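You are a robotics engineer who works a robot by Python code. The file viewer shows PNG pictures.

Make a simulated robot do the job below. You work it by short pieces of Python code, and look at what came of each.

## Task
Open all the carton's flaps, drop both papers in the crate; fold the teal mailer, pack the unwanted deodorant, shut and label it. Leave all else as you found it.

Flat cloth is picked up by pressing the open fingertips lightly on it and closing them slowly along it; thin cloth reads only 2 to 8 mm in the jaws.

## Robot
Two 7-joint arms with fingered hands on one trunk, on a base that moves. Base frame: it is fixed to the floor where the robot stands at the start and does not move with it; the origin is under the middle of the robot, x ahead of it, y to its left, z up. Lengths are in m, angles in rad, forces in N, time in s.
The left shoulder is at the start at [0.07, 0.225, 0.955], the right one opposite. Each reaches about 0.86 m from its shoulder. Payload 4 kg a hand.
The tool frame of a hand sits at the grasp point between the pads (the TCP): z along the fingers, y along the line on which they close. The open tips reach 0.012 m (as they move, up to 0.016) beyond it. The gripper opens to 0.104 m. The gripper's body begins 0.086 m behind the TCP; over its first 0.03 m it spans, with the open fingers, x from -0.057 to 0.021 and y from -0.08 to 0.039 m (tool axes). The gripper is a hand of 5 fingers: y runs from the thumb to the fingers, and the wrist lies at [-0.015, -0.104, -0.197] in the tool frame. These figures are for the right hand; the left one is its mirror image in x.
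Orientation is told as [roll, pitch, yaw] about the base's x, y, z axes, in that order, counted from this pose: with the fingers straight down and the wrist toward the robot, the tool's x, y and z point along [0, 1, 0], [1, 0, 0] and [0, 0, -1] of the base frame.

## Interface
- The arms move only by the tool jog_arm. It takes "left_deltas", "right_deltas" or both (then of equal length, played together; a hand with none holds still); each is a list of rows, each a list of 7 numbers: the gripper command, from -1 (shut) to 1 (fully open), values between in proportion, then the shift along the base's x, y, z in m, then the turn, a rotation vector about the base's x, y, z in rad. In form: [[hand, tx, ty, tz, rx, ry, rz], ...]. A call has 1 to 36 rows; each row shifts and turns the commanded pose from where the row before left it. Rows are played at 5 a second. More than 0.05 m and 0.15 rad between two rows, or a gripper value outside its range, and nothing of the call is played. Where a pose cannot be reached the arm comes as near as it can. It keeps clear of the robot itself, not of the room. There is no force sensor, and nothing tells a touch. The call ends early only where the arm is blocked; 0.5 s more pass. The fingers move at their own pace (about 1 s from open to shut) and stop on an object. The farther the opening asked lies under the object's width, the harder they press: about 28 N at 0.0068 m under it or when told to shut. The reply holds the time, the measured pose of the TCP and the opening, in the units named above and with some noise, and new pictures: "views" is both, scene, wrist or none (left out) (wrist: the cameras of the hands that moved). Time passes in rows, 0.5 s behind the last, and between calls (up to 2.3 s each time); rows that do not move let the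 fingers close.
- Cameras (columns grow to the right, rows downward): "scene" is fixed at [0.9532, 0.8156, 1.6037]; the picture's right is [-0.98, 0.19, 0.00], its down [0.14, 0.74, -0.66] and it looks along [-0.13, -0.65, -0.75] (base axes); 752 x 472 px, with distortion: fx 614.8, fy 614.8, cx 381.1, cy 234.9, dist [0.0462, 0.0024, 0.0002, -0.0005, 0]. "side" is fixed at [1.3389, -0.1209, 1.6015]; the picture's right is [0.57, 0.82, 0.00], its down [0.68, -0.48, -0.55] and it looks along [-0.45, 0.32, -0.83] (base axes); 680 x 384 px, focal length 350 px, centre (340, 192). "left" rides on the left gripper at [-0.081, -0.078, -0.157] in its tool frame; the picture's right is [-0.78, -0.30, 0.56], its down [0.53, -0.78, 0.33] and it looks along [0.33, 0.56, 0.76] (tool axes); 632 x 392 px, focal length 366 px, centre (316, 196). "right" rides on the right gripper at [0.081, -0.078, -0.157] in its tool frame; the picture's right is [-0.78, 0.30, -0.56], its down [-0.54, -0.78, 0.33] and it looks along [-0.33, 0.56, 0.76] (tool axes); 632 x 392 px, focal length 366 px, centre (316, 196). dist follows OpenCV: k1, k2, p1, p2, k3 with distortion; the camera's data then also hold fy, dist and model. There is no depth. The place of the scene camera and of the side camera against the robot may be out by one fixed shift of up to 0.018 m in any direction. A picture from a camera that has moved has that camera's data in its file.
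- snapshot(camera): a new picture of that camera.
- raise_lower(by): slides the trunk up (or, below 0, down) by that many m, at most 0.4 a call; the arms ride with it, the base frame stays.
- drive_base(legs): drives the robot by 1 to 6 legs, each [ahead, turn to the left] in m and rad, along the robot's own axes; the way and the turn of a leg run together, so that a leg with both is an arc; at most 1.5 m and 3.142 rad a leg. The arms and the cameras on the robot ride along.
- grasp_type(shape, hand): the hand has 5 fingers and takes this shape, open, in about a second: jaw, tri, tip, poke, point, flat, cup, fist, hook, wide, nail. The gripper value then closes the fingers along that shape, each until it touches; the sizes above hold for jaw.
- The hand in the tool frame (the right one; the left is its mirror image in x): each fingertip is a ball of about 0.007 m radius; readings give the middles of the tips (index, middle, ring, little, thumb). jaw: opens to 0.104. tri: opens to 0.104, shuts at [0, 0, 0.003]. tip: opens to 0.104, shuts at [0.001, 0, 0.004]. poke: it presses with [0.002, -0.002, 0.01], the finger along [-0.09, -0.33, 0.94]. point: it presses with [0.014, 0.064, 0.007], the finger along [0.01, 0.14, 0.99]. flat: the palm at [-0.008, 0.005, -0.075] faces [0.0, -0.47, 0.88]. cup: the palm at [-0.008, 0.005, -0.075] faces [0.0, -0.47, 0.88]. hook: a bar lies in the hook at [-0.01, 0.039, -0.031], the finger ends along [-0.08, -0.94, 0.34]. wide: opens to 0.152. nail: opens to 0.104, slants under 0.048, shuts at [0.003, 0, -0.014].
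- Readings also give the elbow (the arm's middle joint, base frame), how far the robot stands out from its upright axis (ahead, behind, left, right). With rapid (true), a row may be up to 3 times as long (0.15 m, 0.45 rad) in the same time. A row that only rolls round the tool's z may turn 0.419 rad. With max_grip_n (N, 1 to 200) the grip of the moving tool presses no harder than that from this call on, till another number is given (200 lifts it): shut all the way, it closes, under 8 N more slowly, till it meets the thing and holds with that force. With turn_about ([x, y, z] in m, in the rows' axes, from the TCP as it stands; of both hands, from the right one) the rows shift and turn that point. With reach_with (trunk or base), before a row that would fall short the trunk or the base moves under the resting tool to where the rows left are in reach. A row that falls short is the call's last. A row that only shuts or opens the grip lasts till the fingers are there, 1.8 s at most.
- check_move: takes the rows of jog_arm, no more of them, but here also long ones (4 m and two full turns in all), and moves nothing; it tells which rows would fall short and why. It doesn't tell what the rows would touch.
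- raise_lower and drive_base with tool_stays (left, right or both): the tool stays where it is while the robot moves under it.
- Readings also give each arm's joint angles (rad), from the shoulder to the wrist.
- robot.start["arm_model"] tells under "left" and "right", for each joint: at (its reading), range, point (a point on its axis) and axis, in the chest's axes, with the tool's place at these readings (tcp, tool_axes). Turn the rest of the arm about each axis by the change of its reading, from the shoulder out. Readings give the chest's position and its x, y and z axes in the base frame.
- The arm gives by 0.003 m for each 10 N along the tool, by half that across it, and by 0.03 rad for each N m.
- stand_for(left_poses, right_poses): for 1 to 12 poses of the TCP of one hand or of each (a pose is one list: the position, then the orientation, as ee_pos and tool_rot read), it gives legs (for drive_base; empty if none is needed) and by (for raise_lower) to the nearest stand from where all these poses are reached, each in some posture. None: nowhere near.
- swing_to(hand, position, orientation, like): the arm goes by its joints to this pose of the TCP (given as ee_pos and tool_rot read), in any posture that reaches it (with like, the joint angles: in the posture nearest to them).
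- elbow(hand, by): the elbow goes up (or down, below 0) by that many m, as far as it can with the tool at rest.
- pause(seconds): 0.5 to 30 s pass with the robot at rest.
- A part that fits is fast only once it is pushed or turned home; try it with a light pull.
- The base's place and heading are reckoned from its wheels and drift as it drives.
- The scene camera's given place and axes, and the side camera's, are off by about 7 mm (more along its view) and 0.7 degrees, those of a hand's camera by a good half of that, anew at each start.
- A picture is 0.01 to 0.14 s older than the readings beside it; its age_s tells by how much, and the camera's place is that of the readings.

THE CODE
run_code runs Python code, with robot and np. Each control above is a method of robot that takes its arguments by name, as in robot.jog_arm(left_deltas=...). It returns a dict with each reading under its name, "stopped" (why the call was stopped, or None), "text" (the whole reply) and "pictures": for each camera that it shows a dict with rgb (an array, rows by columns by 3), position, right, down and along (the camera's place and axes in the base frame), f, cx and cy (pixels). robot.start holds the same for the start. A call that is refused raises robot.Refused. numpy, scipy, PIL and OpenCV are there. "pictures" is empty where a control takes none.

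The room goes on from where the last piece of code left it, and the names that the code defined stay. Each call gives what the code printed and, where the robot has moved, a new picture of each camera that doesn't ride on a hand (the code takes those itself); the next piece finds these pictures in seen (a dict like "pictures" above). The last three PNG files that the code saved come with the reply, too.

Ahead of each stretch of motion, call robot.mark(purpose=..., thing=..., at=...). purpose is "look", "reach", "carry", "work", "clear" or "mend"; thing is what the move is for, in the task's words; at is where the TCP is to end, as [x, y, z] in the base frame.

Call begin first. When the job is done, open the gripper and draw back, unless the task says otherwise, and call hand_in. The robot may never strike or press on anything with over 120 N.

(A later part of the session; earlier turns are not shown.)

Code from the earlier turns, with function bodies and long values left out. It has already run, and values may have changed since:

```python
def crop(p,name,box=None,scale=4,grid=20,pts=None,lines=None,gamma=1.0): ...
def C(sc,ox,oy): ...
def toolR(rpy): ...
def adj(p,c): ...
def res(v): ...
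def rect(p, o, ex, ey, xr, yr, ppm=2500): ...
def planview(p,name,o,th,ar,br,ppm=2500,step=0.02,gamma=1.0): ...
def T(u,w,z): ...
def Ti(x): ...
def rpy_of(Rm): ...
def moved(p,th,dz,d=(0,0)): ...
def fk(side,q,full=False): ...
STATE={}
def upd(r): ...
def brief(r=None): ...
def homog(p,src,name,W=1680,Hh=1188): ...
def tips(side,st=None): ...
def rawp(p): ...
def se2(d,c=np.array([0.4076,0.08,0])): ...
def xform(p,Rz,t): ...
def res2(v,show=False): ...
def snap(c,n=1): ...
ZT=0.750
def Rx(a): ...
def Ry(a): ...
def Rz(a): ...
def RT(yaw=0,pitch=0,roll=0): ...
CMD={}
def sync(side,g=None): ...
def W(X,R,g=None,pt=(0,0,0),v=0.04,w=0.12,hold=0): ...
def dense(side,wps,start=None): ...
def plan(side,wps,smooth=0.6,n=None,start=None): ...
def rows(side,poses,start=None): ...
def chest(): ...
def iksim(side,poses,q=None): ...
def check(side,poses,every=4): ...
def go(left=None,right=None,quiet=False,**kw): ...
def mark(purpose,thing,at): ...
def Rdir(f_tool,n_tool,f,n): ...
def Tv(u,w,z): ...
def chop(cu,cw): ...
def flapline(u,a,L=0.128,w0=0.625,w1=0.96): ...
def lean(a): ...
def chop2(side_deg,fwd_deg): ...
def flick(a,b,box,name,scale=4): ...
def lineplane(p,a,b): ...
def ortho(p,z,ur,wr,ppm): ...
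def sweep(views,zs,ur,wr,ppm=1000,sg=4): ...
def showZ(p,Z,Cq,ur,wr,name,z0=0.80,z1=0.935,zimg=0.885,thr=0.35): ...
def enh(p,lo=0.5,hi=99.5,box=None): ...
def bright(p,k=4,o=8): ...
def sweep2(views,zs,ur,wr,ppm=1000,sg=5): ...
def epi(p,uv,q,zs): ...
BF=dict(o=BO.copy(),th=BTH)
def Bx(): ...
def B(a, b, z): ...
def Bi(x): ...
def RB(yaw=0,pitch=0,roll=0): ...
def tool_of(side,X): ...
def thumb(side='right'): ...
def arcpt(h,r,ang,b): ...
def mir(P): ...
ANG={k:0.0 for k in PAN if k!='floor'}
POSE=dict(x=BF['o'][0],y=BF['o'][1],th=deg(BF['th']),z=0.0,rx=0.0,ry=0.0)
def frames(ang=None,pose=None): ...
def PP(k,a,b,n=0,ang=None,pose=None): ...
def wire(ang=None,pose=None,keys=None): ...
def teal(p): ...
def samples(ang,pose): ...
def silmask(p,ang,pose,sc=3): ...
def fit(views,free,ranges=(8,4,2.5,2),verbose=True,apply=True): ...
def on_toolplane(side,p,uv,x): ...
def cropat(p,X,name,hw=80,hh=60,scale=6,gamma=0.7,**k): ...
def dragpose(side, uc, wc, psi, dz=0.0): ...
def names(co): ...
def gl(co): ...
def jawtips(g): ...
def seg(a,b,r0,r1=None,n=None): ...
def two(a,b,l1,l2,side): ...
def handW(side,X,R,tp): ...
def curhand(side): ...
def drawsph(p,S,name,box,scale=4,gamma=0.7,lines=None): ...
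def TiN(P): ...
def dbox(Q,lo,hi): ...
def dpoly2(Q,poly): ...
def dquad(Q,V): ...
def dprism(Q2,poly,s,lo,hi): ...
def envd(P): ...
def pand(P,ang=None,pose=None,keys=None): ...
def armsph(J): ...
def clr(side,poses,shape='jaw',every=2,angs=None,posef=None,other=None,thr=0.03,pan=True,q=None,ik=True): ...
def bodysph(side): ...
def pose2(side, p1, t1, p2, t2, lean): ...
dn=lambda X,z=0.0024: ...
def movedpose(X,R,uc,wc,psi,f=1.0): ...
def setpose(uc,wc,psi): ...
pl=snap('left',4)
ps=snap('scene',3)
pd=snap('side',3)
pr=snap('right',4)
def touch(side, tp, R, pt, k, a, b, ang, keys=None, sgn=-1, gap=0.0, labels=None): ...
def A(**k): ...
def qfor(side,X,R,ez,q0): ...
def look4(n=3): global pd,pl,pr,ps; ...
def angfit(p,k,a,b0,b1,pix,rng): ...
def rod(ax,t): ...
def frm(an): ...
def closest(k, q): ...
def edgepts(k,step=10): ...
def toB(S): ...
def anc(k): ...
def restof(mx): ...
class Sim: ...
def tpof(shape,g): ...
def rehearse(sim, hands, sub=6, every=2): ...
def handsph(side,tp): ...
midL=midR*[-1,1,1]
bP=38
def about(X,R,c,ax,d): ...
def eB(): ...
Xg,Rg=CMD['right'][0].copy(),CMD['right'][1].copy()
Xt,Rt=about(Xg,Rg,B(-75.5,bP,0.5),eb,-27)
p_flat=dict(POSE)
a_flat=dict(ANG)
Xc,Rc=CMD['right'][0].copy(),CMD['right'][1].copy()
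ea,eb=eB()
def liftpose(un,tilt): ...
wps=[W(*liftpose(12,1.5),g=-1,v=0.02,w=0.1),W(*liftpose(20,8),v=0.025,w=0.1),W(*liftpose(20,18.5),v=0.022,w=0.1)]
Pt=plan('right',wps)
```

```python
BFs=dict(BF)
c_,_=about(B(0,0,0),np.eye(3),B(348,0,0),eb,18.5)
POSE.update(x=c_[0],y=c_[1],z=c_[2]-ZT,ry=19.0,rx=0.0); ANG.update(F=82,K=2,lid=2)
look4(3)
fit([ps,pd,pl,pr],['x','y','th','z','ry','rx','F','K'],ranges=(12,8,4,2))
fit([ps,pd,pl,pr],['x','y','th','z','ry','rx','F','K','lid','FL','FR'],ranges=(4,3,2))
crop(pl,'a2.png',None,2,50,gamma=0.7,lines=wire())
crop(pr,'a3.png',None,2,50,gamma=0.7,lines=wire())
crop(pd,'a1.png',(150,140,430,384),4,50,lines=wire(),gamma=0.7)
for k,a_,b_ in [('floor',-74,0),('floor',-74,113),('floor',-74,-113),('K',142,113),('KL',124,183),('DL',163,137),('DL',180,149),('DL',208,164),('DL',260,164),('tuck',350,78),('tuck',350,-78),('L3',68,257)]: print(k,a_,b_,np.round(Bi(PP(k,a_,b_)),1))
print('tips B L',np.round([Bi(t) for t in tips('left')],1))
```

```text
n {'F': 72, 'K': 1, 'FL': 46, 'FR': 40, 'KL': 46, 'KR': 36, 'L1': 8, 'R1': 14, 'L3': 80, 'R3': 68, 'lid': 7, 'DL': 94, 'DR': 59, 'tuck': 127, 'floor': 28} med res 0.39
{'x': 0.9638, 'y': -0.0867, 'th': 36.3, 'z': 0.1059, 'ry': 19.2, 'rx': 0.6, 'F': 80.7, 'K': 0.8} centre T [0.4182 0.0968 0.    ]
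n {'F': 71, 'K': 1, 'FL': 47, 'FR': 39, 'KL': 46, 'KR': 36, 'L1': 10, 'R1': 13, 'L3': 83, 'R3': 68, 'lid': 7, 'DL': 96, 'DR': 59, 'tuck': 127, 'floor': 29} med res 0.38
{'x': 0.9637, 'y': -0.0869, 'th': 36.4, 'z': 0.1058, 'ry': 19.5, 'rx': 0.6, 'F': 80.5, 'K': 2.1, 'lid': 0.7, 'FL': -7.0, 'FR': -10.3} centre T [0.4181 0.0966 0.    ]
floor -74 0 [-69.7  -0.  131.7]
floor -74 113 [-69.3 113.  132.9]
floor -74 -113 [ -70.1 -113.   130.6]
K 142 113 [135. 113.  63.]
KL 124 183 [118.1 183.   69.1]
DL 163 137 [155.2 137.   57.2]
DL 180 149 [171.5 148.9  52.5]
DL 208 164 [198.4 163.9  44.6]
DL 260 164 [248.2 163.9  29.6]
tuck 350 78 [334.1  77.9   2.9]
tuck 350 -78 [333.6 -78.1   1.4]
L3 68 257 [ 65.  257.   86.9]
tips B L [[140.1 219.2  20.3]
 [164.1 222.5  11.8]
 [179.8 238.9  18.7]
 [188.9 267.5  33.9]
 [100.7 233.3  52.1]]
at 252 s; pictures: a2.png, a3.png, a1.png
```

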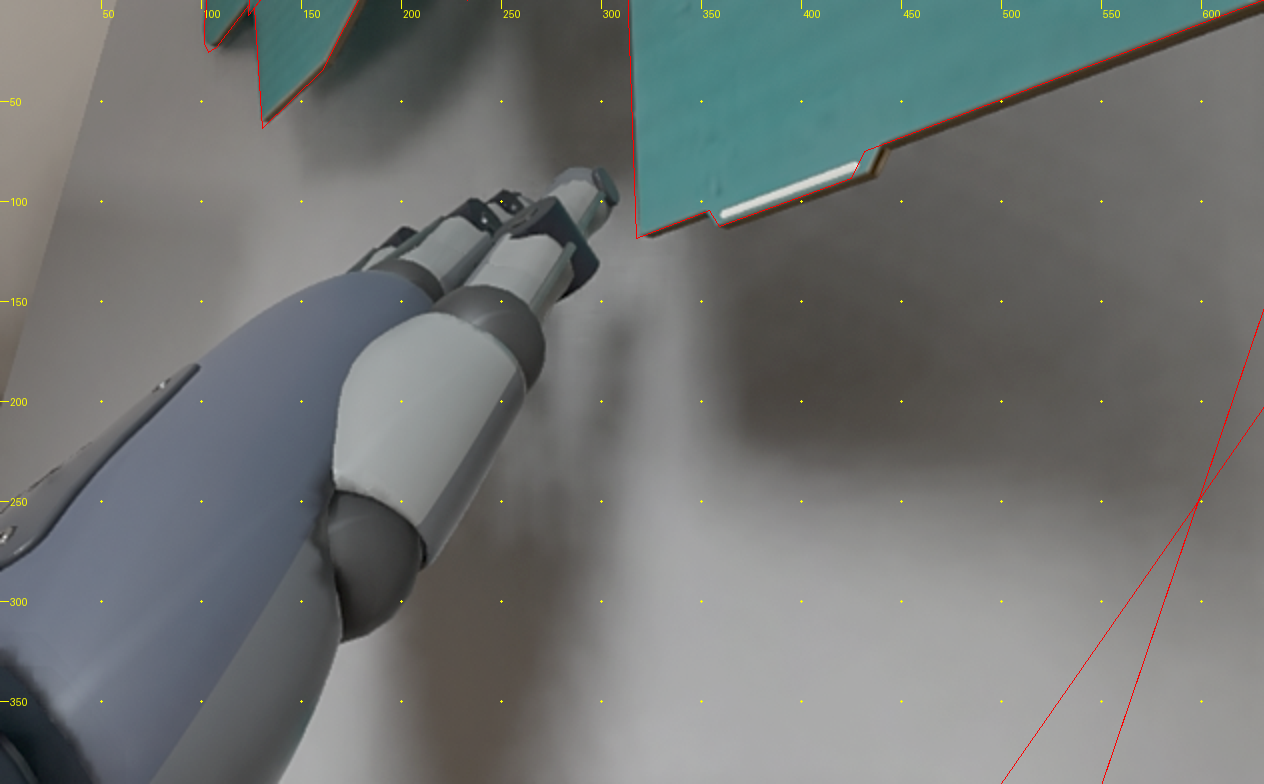

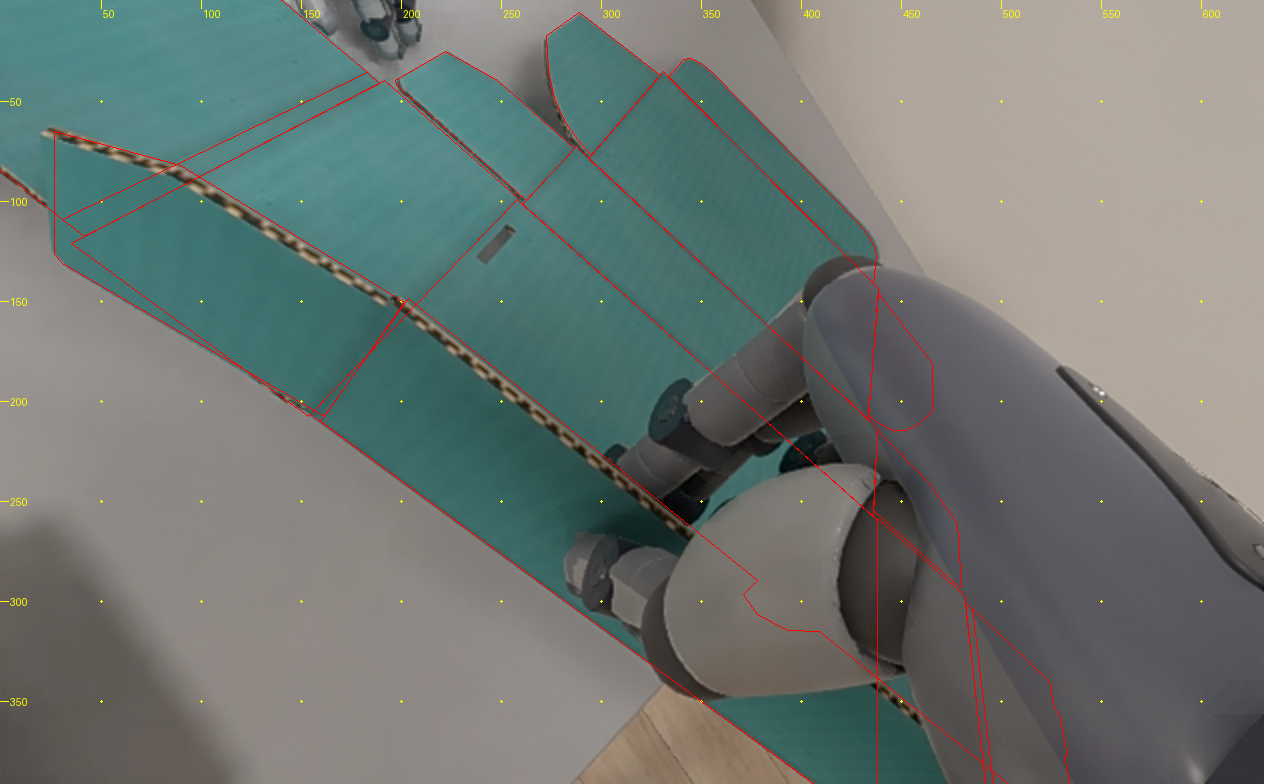

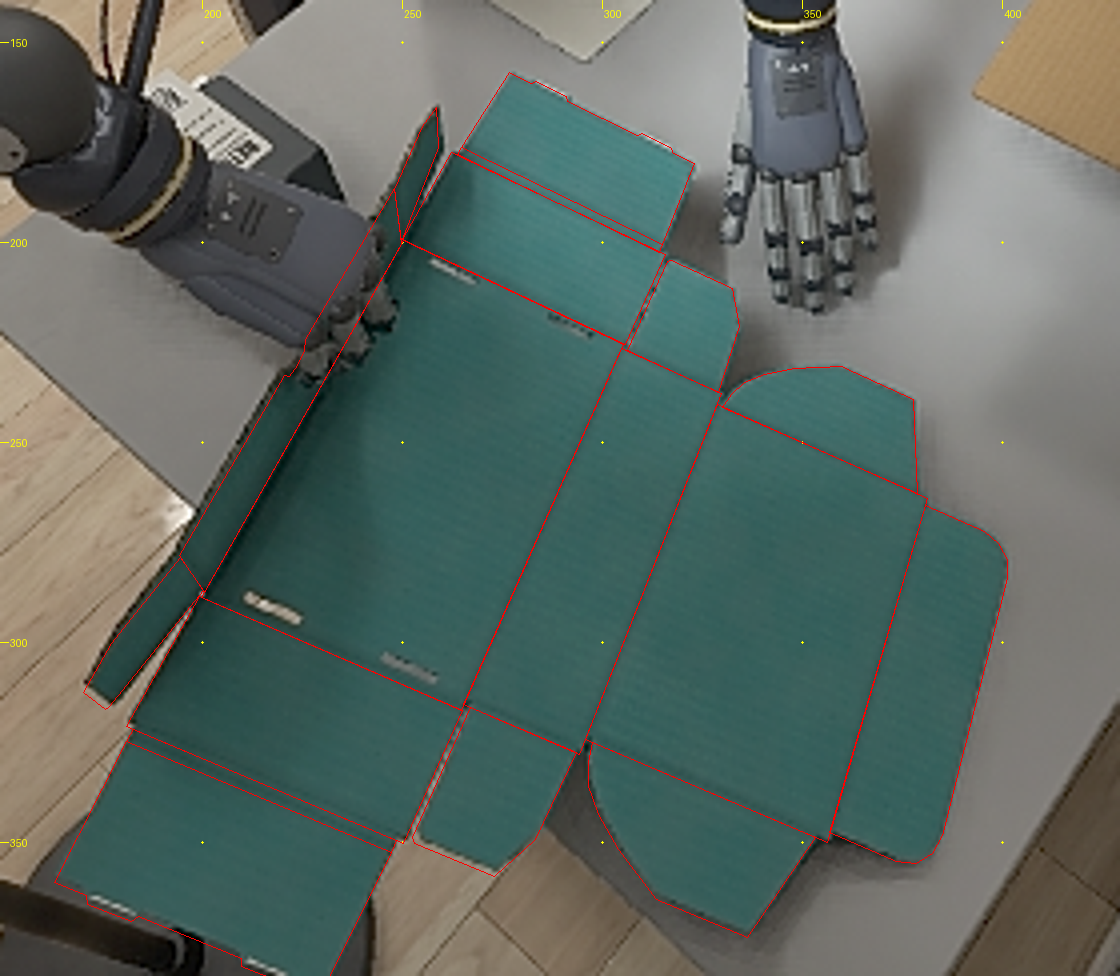

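```python
sync('left',1.0)
RW=RB(-80,13,0)
Pl=plan('left',[W(B(188,185,12),RB(-70,14,0),pt=midL,v=0.016),W(B(206,141,11),RW,pt=midL,v=0.014)])
print(len(Pl)); clr('left',Pl,'flat',every=2,thr=0.04)
ea,eb=eB()
Xc,Rc=CMD['right'][0].copy(),CMD['right'][1].copy()
hF=PP('floor',-74,38,0)   # point of the front crease under the pinch
print(np.round(Bi(hF),1),np.round(Bi(Xc),1))
def downpose(f):
    X,R=about(Xc,Rc,hF,eb,-24*f); return X+f*(B(-84,38,2.5)-hF),R
Pt=plan('right',[W(*downpose(0.5),g=-1,v=0.024,w=0.08),W(*downpose(0.9),v=0.02,w=0.08),W(*downpose(1.0),v=0.008,w=0.08)])
print(len(Pt),np.round(Bi(Pt[-1][0]),1)); clr('right',Pt,every=3,thr=0.04,pan=False)
mark('reach','teal mailer lid',Pl[-1][0])
r=go(left=Pl)
mark('carry','teal mailer, set its front down',Pt[-1][0])
r=go(right=Pt)
look4(3)
c_=B(-11,0,0)
POSE.update(x=c_[0],y=c_[1],z=0.010,ry=-8.0,rx=0.0); ANG.update(F=82,K=0,lid=0)
fit([ps,pd,pl,pr],['x','y','th','z','ry','rx','F','K'],ranges=(12,8,4,2))
fit([ps,pd,pl,pr],['x','y','th','z','ry','rx','F','K','lid','DL'],ranges=(4,3,2))
crop(pl,'a2.png',None,2,50,gamma=0.7,lines=wire())
crop(pr,'a3.png',None,2,50,gamma=0.7,lines=wire())
crop(pd,'a1.png',(150,140,430,384),4,50,lines=wire(),gamma=0.7)
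print('tips B L',np.round([Bi(t) for t in tips('left')],1));print('tips B R',np.round([Bi(t) for t in tips('right')],1))
```

```text
9
0 [0.413 0.424 0.771] q [ 0.78  0.57 -1.47  1.51  0.66 -0.88  0.64] | table/middle 5
2 [0.438 0.416 0.77 ] q [ 0.82  0.53 -1.49  1.4   0.77 -0.82  0.47] | table/middle 5
4 [0.466 0.405 0.768] q [ 0.88  0.47 -1.51  1.25  0.93 -0.75  0.25] | table/middle 5, cflapR/palm 35
6 [0.492 0.392 0.767] q [ 0.91  0.4  -1.52  1.09  1.1  -0.71 -0.01] | table/middle 4, cflapR/wrist 30, DL/middle 2
8 [0.502 0.387 0.766] q [ 0.92  0.36 -1.51  1.02  1.17 -0.7  -0.12] | table/middle 4, cflapR/wrist 28, DL/middle -5
[-69.6  38.  132.1] [-60.1  38.1 176.5]
10 [-93.3  38.1  47. ]
0 [0.348 0.112 0.924] q [ 1.24  1.04 -1.76  1.9   1.08 -0.63  0.35] | 
3 [0.334 0.107 0.866] q [ 0.96  1.09 -1.68  1.86  0.65 -0.34  0.56] | 
6 [0.321 0.102 0.812] q [ 0.45  1.05 -1.27  1.71  0.18 -0.1   0.75] | 
9 [0.317 0.101 0.797] q [ 0.31  1.   -1.12  1.65  0.1  -0.03  0.73] | 
left at T [0.5025 0.3875 0.7651] err mm [ 0.5  0.3 -1.1] rot err [0. 0. 0.] gap 0.0 elbow [0.314 0.66  1.123] q [0.909, 0.36, -1.482, 1.016, 1.159, -0.716, -0.133]
t 254.3 chest z 1.3139
right at T [0.3146 0.1011 0.796 ] err mm [-2.7 -0.8 -1. ] rot err [-0.001 -0.001 -0.005] gap 0.0001 elbow [-0.051 -0.094  1.13 ] q [0.286, 0.997, -1.101, 1.656, 0.131, -0.035, 0.695]
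t 256.8 chest z 1.3139
n {'F': 81, 'FL': 49, 'FR': 44, 'KR': 36, 'L1': 9, 'R1': 12, 'R3': 70, 'lid': 4, 'DL': 95, 'DR': 53, 'tuck': 139, 'KL': 49, 'L3': 64, 'floor': 28} med res 0.31
{'x': 0.955, 'y': -0.1012, 'th': 31.1, 'z': 0.0028, 'ry': -1.2, 'rx': 1.5, 'F': 81.3, 'K': 2.5} centre T [0.4056 0.0854 0.    ]
n {'F': 81, 'FL': 49, 'FR': 44, 'KL': 47, 'KR': 36, 'L1': 9, 'R1': 12, 'R3': 70, 'lid': 4, 'DL': 92, 'DR': 53, 'tuck': 139, 'L3': 62, 'floor': 28} med res 0.28
{'x': 0.955, 'y': -0.1012, 'th': 31.1, 'z': 0.0028, 'ry': -1.2, 'rx': 1.4, 'F': 81.4, 'K': 2.1, 'lid': 0.4, 'DL': 1.2} centre T [0.4056 0.0855 0.    ]
tips B L [[183.5 170.5  18.1]
 [207.1 169.3   9.7]
 [226.6 180.7  16.6]
 [241.8 206.9  31.1]
 [148.  194.2  48.6]]
tips B R [[-79.6  46.3  42.8]
 [-77.3  28.3  42.6]
 [-78.   10.4  46.8]
 [-78.1  -3.1  59.2]
 [-90.4  37.3  42.2]]
at 257 s; pictures: scene, side, a2.png, a3.png, a1.png
```

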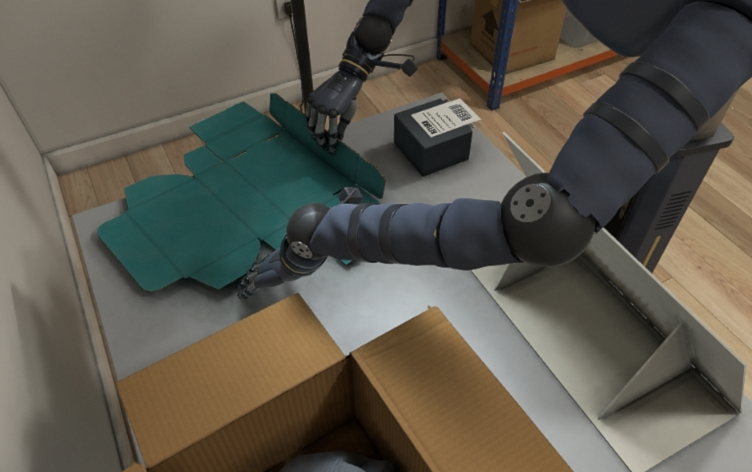

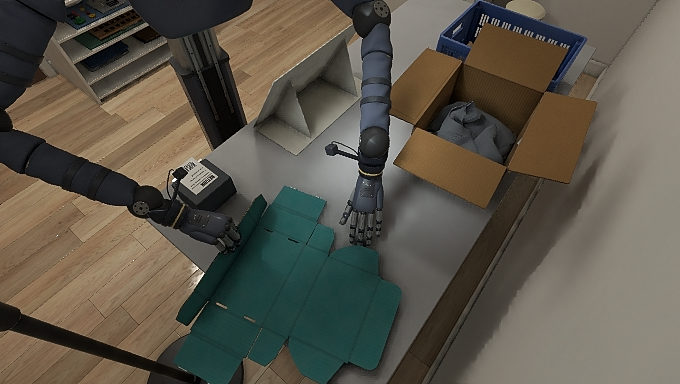

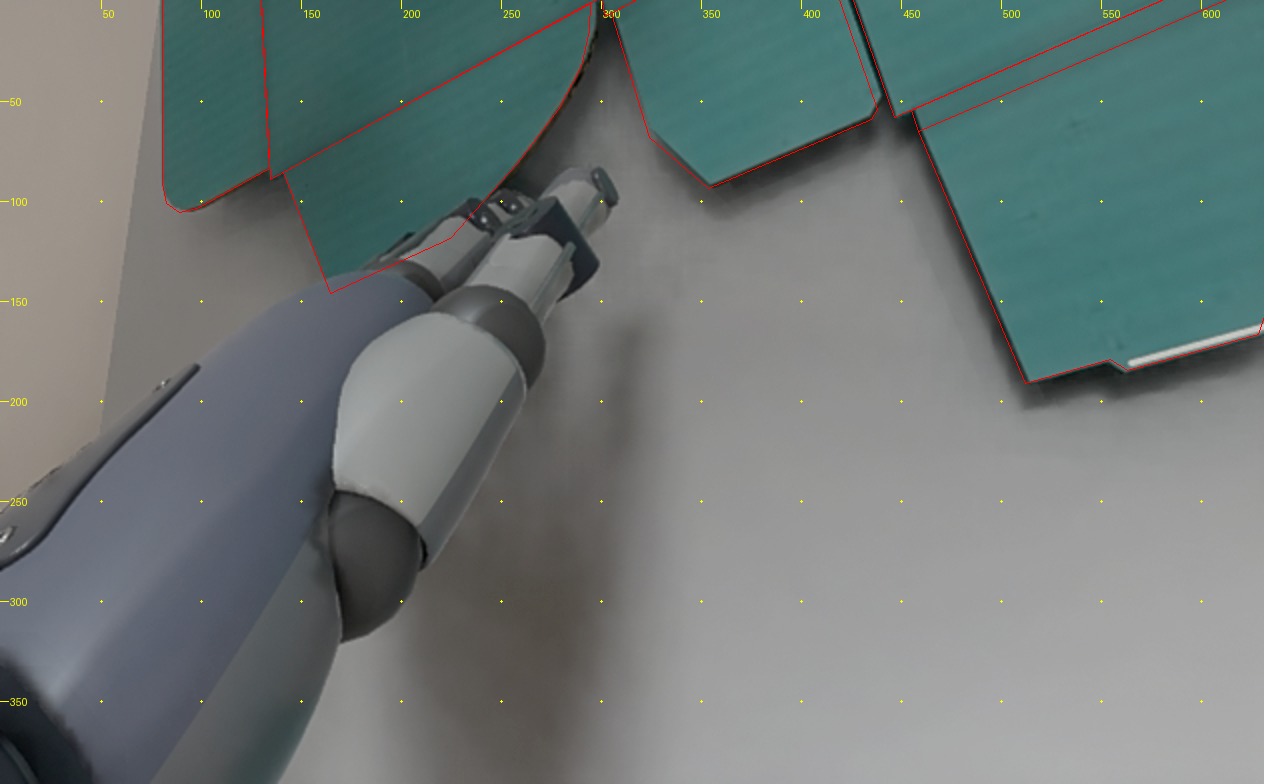

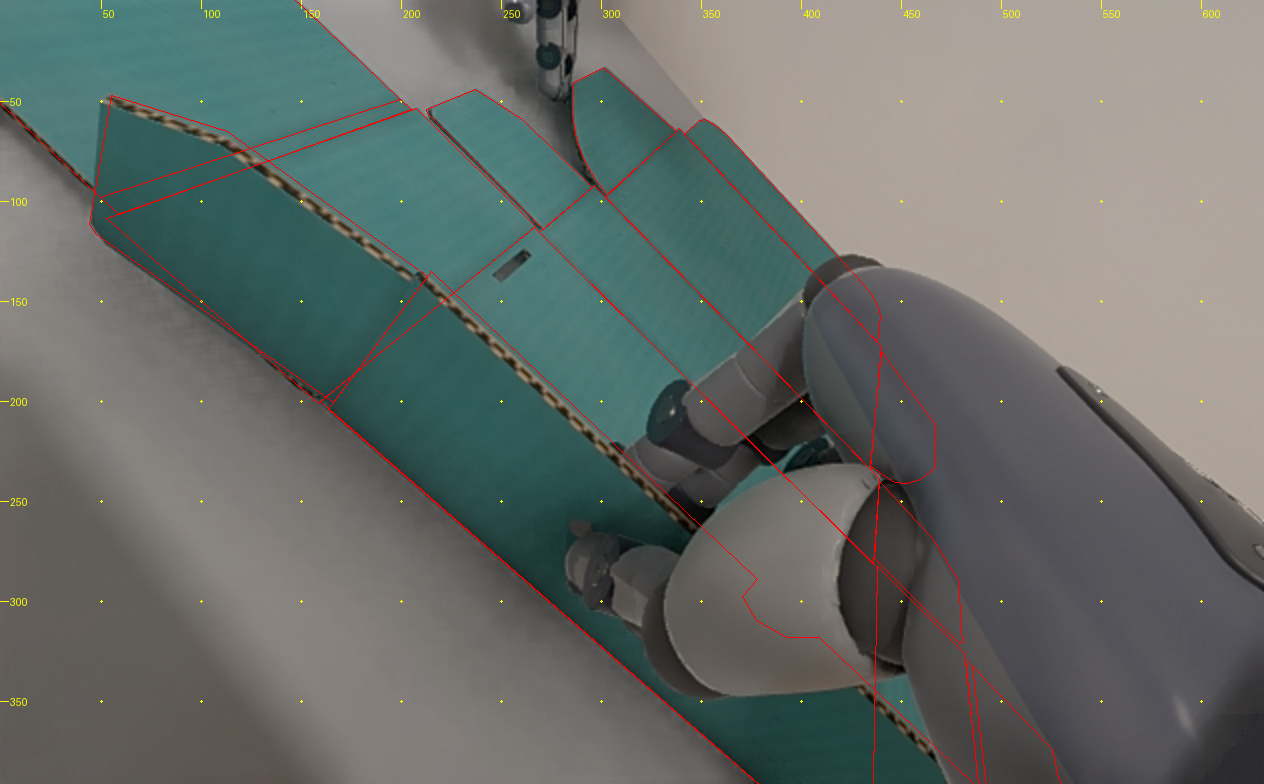

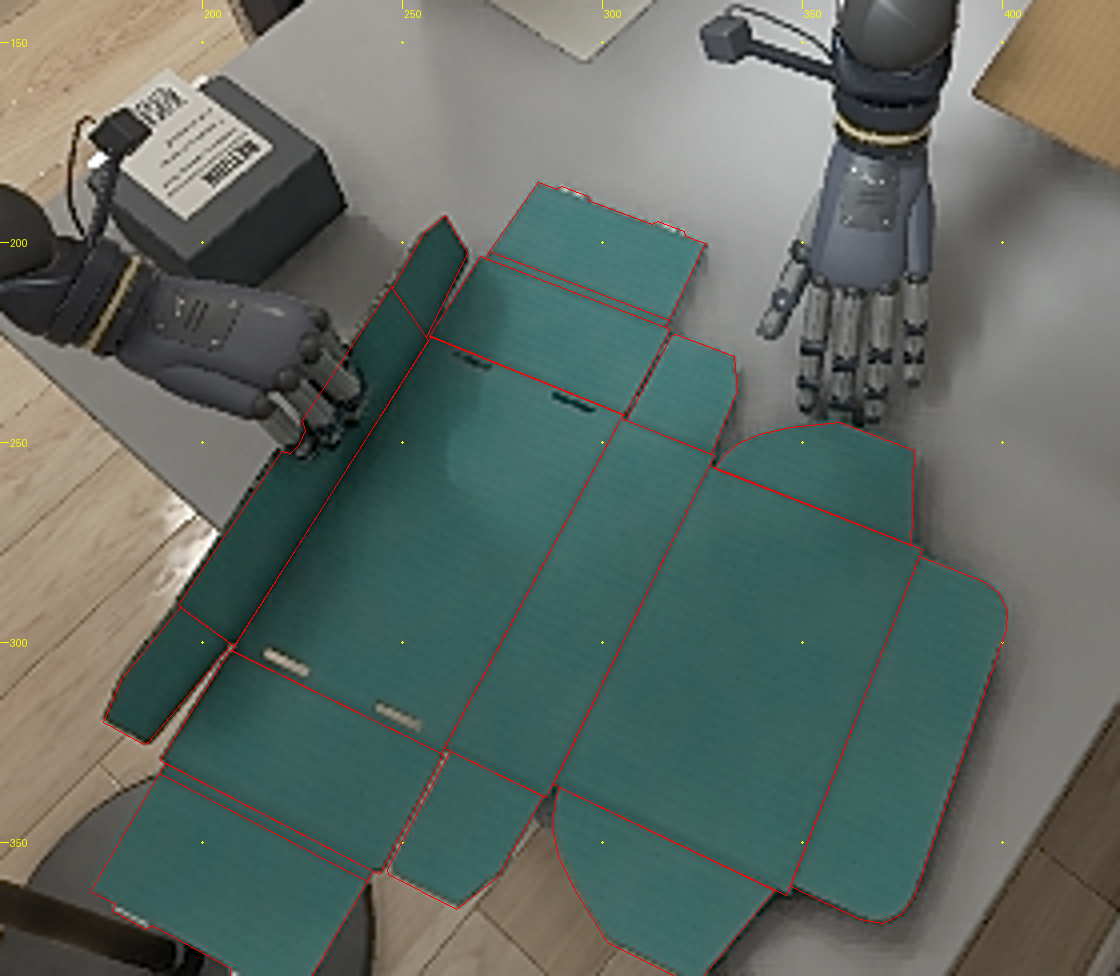

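```python
sync('left',1.0)
Xc,Rc=CMD['left'][0],CMD['left'][1]
print(np.round(Bi(Xc+Rc@midL),1))
RW=RB(-76,-5,0)
Pl=plan('left',[W(B(207.5,168,8.6),RB(-75,3,0),pt=midL,v=0.004,w=0.07),W(B(210,158,8.4),RW,pt=midL,v=0.005,w=0.07),W(B(213,140,8.6),RW,pt=midL,v=0.007)])
print(len(Pl)); clr('left',Pl,'flat',every=2,thr=0.05)
```

```text
[207.4 167.3   9.7]
10
0 [0.502 0.388 0.764] q [ 0.9   0.36 -1.48  1.02  1.16 -0.7  -0.13] | table/middle 3, cflapR/wrist 26, DL/middle 1
2 [0.503 0.388 0.752] q [ 0.85  0.4  -1.46  1.03  1.17 -0.57 -0.19] | table/middle 2, cflapR/wrist 14, DL/middle 2
4 [0.507 0.383 0.737] q [ 0.79  0.4  -1.42  0.98  1.3  -0.4  -0.39] | table/middle 2, cflapR/wrist 9, cflapN/arm 35, DL/middle -0
6 [0.513 0.372 0.73 ] q [ 0.76  0.36 -1.37  0.89  1.47 -0.34 -0.62] | table/middle 2, cflapR/wrist 9, cflapN/arm 26, DL/middle -6
8 [0.518 0.362 0.73 ] q [ 0.76  0.32 -1.36  0.85  1.49 -0.35 -0.65] | table/middle 2, cflapR/wrist 7, cflapN/arm 33, DL/middle -8
9 [0.518 0.361 0.73 ] q [ 0.76  0.32 -1.36  0.84  1.5  -0.35 -0.65] | table/middle 2, cflapR/wrist 7, cflapN/arm 33, DL/middle -8
at 257 s; pictures: none, as the robot has not moved
```

```python
RW=RB(-62,-5,0)
Pl=plan('left',[W(B(207.5,167.5,8.8),RB(-68,3,0),pt=midL,v=0.004,w=0.07),W(B(211,158,8.4),RW,pt=midL,v=0.005,w=0.07),W(B(217,140,8.6),RW,pt=midL,v=0.007)])
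print(len(Pl)); clr('left',Pl,'flat',every=3,thr=0.05)
mark('work','teal mailer lid',Pl[-1][0])
r=go(left=Pl)
look4(3)
fit([ps,pd,pl,pr],['x','y','th','z','ry','rx','F','K'],ranges=(8,4,2))
crop(pl,'a2.png',None,2,50,gamma=0.7,lines=wire())
crop(pd,'a1.png',(150,140,430,384),4,50,lines=wire(),gamma=0.7)
print('tips B L',np.round([Bi(t) for t in tips('left')],1),np.round(Bi(PP('DL',215,164)),1));print('tips B R',np.round([Bi(t) for t in tips('right')],1))
```

```text
11
0 [0.502 0.388 0.764] q [ 0.91  0.36 -1.48  1.02  1.15 -0.7  -0.12] | table/middle 3, cflapR/wrist 27, DL/middle 1
3 [0.494 0.38  0.747] q [ 0.81  0.41 -1.46  1.1   0.94 -0.53  0.11] | table/middle 2, cflapR/wrist 30, DL/middle 1
6 [0.493 0.361 0.731] q [ 0.67  0.38 -1.32  1.08  0.58 -0.4   0.38] | table/middle 2, guide/arm 40, cflapN/arm 33, DL/middle -4
9 [0.502 0.346 0.73 ] q [ 0.69  0.32 -1.33  1.01  0.59 -0.38  0.37] | table/middle 2, guide/arm 43, cflapN/arm 41, DL/middle -8
10 [0.503 0.345 0.73 ] q [ 0.69  0.32 -1.33  1.01  0.6  -0.38  0.37] | table/middle 2, guide/arm 43, cflapN/arm 41, DL/middle -8
left at T [0.5033 0.3442 0.731 ] err mm [ 0.8 -0.7  0.8] rot err [ 0.     0.005 -0.   ] gap 0.0 elbow [0.272 0.66  1.072] q [0.705, 0.332, -1.346, 1.023, 0.602, -0.387, 0.382]
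t 259.3 chest z 1.3111
n {'F': 78, 'K': 1, 'FL': 50, 'FR': 47, 'KL': 46, 'KR': 36, 'R1': 12, 'L3': 68, 'R3': 71, 'lid': 7, 'DL': 98, 'DR': 42, 'tuck': 123, 'L1': 9, 'floor': 27} med res 0.3
{'x': 0.956, 'y': -0.1083, 'th': 25.9, 'z': 0.0027, 'ry': -1.4, 'rx': 1.3, 'F': 80.2, 'K': 2.2} centre T [0.4046 0.0784 0.    ]
tips B L [[181.2 162.2  14.1]
 [205.2 165.6   8.5]
 [219.3 184.9  13.1]
 [224.1 216.5  21.7]
 [135.9 180.5  33.4]] [214.5 163.8  20.1]
tips B R [[-80.9  46.7  42.5]
 [-79.   27.   42.3]
 [-79.   10.5  45.5]
 [-75.6  -3.2  58.6]
 [-91.6  35.9  41.7]]
at 259 s; pictures: scene, side, a2.png, a1.png
```

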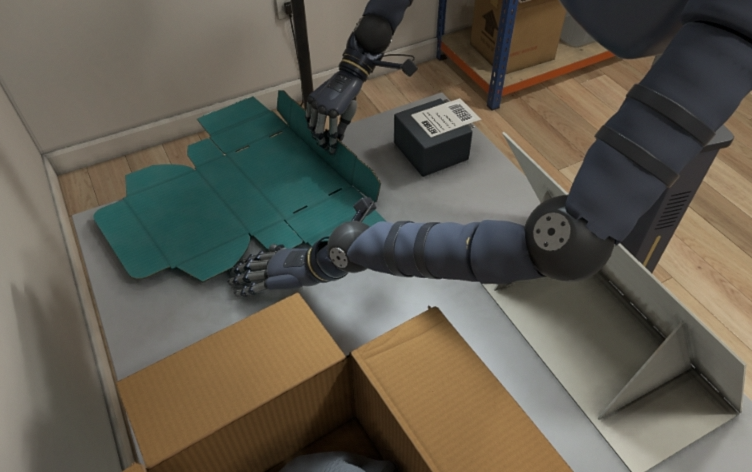

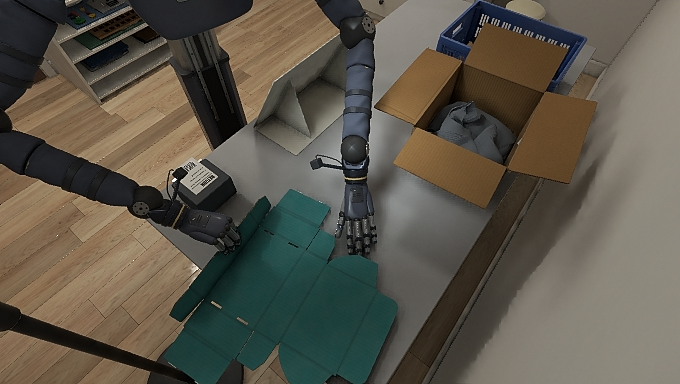

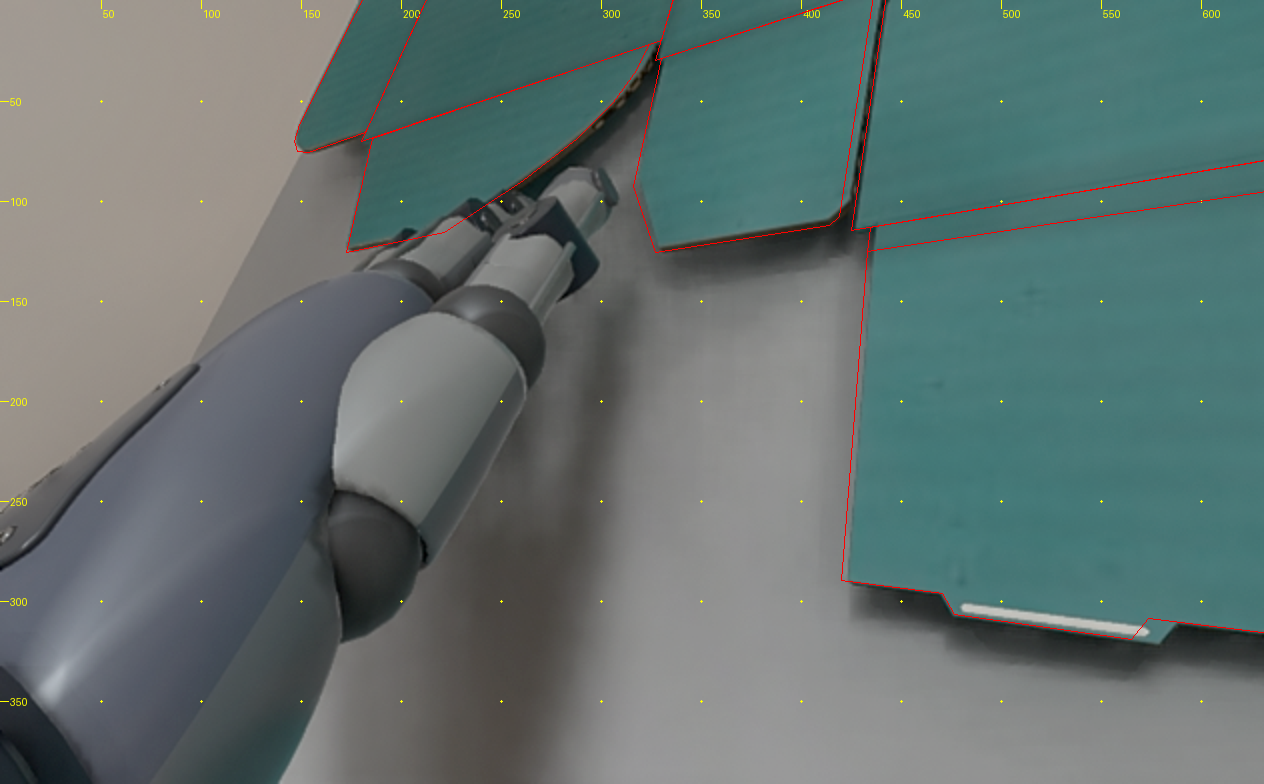

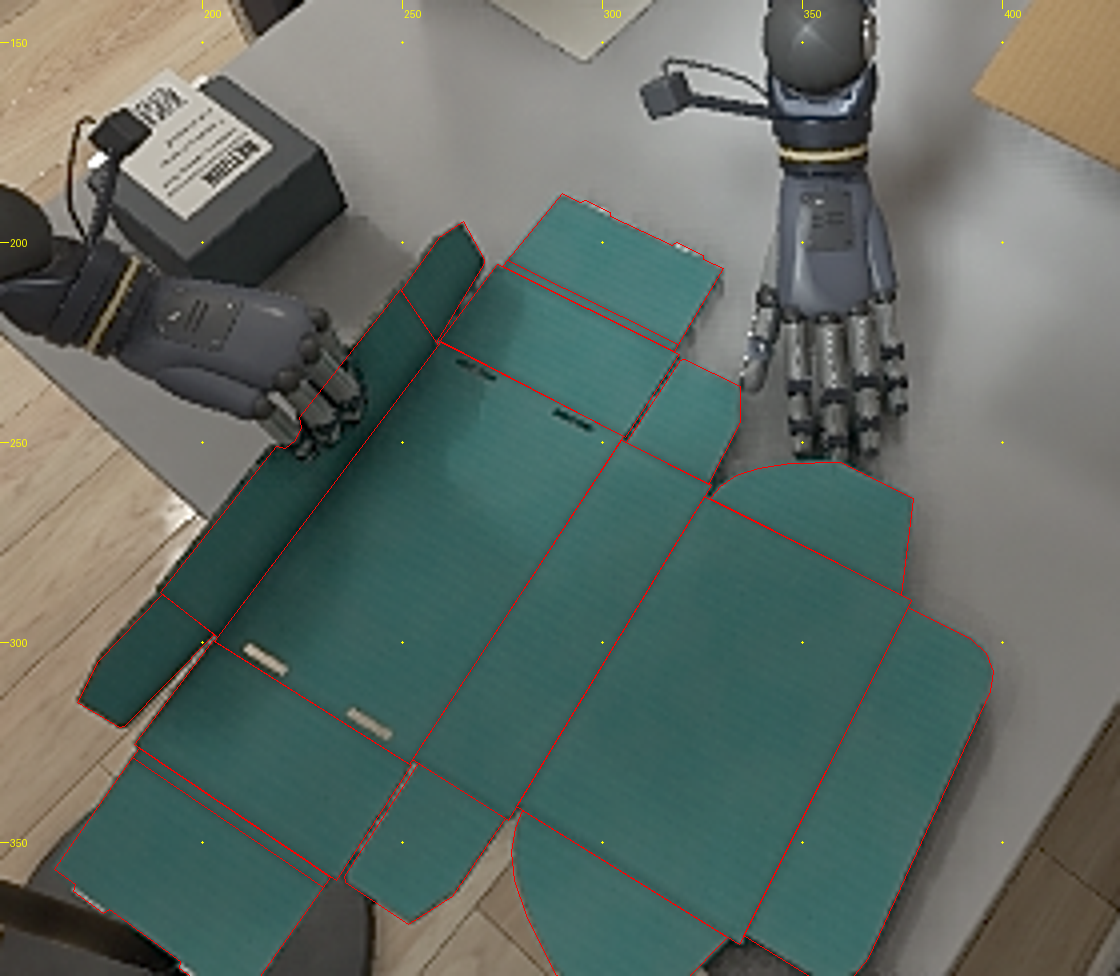

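```python
ANG.update(F=81)
Xc,Rc=CMD['right'][0],CMD['right'][1]
print(np.round(Bi(Xc),1),np.round(Bi(np.array(STATE['right_ee_pos'])),1))
gR=-0.44; thR=jawtips(gR)[4]; print(jawtips(gR))
RHr=RB(0,4,0)
X1=B(-88,48,24)-RHr@thR
Prr=[(Xc,Rc,g_) for g_ in (-0.85,-0.7,-0.55)]
Prr+=plan('right',[W(X1,RHr,g=gR,v=0.008,w=0.06),W(B(-87.5,48,15),RHr,pt=thR,v=0.004),W(B(-87.5,48,3.5),RHr,pt=thR,v=0.004)],start=Prr[-1])
print(len(Prr)); clr('right',Prr,every=2,thr=0.03)
print(np.round([Bi(Prr[-1][0]+RHr@t) for t in jawtips(gR)],1))
```

```text
[-82.4  36.4  47. ] [-85.5  37.   45.5]
[[ 0.006   0.0216  0.0037]
 [-0.011   0.0216  0.004 ]
 [-0.0273  0.0226  0.    ]
 [-0.0423  0.0232 -0.014 ]
 [ 0.     -0.0226  0.0027]]
19
0 [0.317 0.101 0.797] q [ 0.31  1.01 -1.12  1.66  0.14 -0.04  0.7 ] | F/index 0
2 [0.317 0.101 0.797] q [ 0.31  1.01 -1.12  1.66  0.14 -0.04  0.7 ] | F/index 7
4 [0.319 0.102 0.795] q [ 0.34  1.   -1.15  1.68  0.16 -0.1   0.71] | 
6 [0.322 0.106 0.79 ] q [ 0.4   0.98 -1.21  1.7   0.22 -0.26  0.74] | F/thumb 7
8 [0.326 0.109 0.785] q [ 0.46  0.94 -1.25  1.71  0.29 -0.42  0.75] | F/thumb 5
10 [0.329 0.112 0.779] q [ 0.51  0.89 -1.27  1.7   0.36 -0.57  0.76] | F/thumb 3
12 [0.332 0.115 0.774] q [ 0.54  0.85 -1.28  1.68  0.41 -0.68  0.77] | floor/index 6, F/thumb 1
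14 [0.333 0.115 0.766] q [ 0.53  0.83 -1.28  1.65  0.4  -0.67  0.77] | table/middle 3, floor/index -2, F/thumb 2
16 [0.333 0.115 0.758] q [ 0.53  0.82 -1.28  1.62  0.39 -0.65  0.77] | table/middle -5, floor/middle -7, F/thumbP 2
18 [0.333 0.115 0.755] q [ 0.52  0.81 -1.28  1.61  0.39 -0.65  0.77] | table/middle -8, floor/index -8, F/thumbP -0
[[-43.6  54.   -0.6]
 [-43.6  37.   -0.9]
 [-42.3  20.7   3.1]
 [-40.7   5.7  17. ]
 [-87.5  48.    3.5]]
at 259 s; pictures: none, as the robot has not moved
```

```python
mark('work','teal mailer floor, hold down',Prr[-1][0])
r=go(right=Prr)
look4(3)
POSE.update(z=0.0,rx=0.0,ry=0.0); ANG.update(K=6)
fit([ps,pd,pl,pr],['x','y','th','F','K'],ranges=(8,4,2))
fit([ps,pd,pl,pr],['x','y','th','F','K','lid','DL'],ranges=(3,2))
crop(pl,'a2.png',None,2,50,gamma=0.7,lines=wire())
crop(pr,'a3.png',None,2,50,gamma=0.7,lines=wire())
crop(pd,'a1.png',(150,140,430,384),4,50,lines=wire(),gamma=0.7)
print('tips B L',np.round([Bi(t) for t in tips('left')],1),np.round(Bi(PP('DL',215,164)),1));print('tips B R',np.round([Bi(t) for t in tips('right')],1))
```

```text
right at T [0.3364 0.1171 0.765 ] err mm [ 2.9  2.7 10.4] rot err [ 0.015 -0.019 -0.005] gap 0.0288 elbow [ 0.017 -0.07   1.11 ] q [0.532, 0.831, -1.285, 1.642, 0.368, -0.641, 0.803]
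t 264.6 chest z 1.3102
n {'F': 63, 'K': 3, 'FL': 47, 'FR': 43, 'KL': 52, 'KR': 38, 'L1': 15, 'R1': 11, 'L3': 61, 'R3': 70, 'lid': 7, 'DL': 48, 'DR': 72, 'tuck': 110, 'floor': 18} med res 0.41
{'x': 0.9564, 'y': -0.109, 'th': 26.2, 'F': 84.1, 'K': 4.3} centre T [0.4047 0.0775 0.    ]
n {'F': 64, 'FL': 45, 'FR': 43, 'KL': 48, 'KR': 38, 'R1': 11, 'L3': 58, 'R3': 70, 'lid': 7, 'DL': 77, 'DR': 72, 'tuck': 111, 'K': 2, 'L1': 14, 'floor': 19} med res 0.38
{'x': 0.9563, 'y': -0.1089, 'th': 26.1, 'F': 84.1, 'K': 4.8, 'lid': -0.3, 'DL': 6.6} centre T [0.4046 0.0777 0.    ]
tips B L [[179.4 162.7  14.3]
 [204.2 166.9   8.8]
 [217.6 185.3  13.4]
 [222.  217.5  20. ]
 [134.1 181.   33.6]] [214.  163.6  19.4]
tips B R [[-43.1  56.5  11.6]
 [-40.9  38.5  10.8]
 [-38.9  23.5  13.5]
 [-36.    6.8  24.7]
 [-83.   50.1  12.7]]
at 265 s; pictures: scene, side, a2.png, a3.png, a1.png
```

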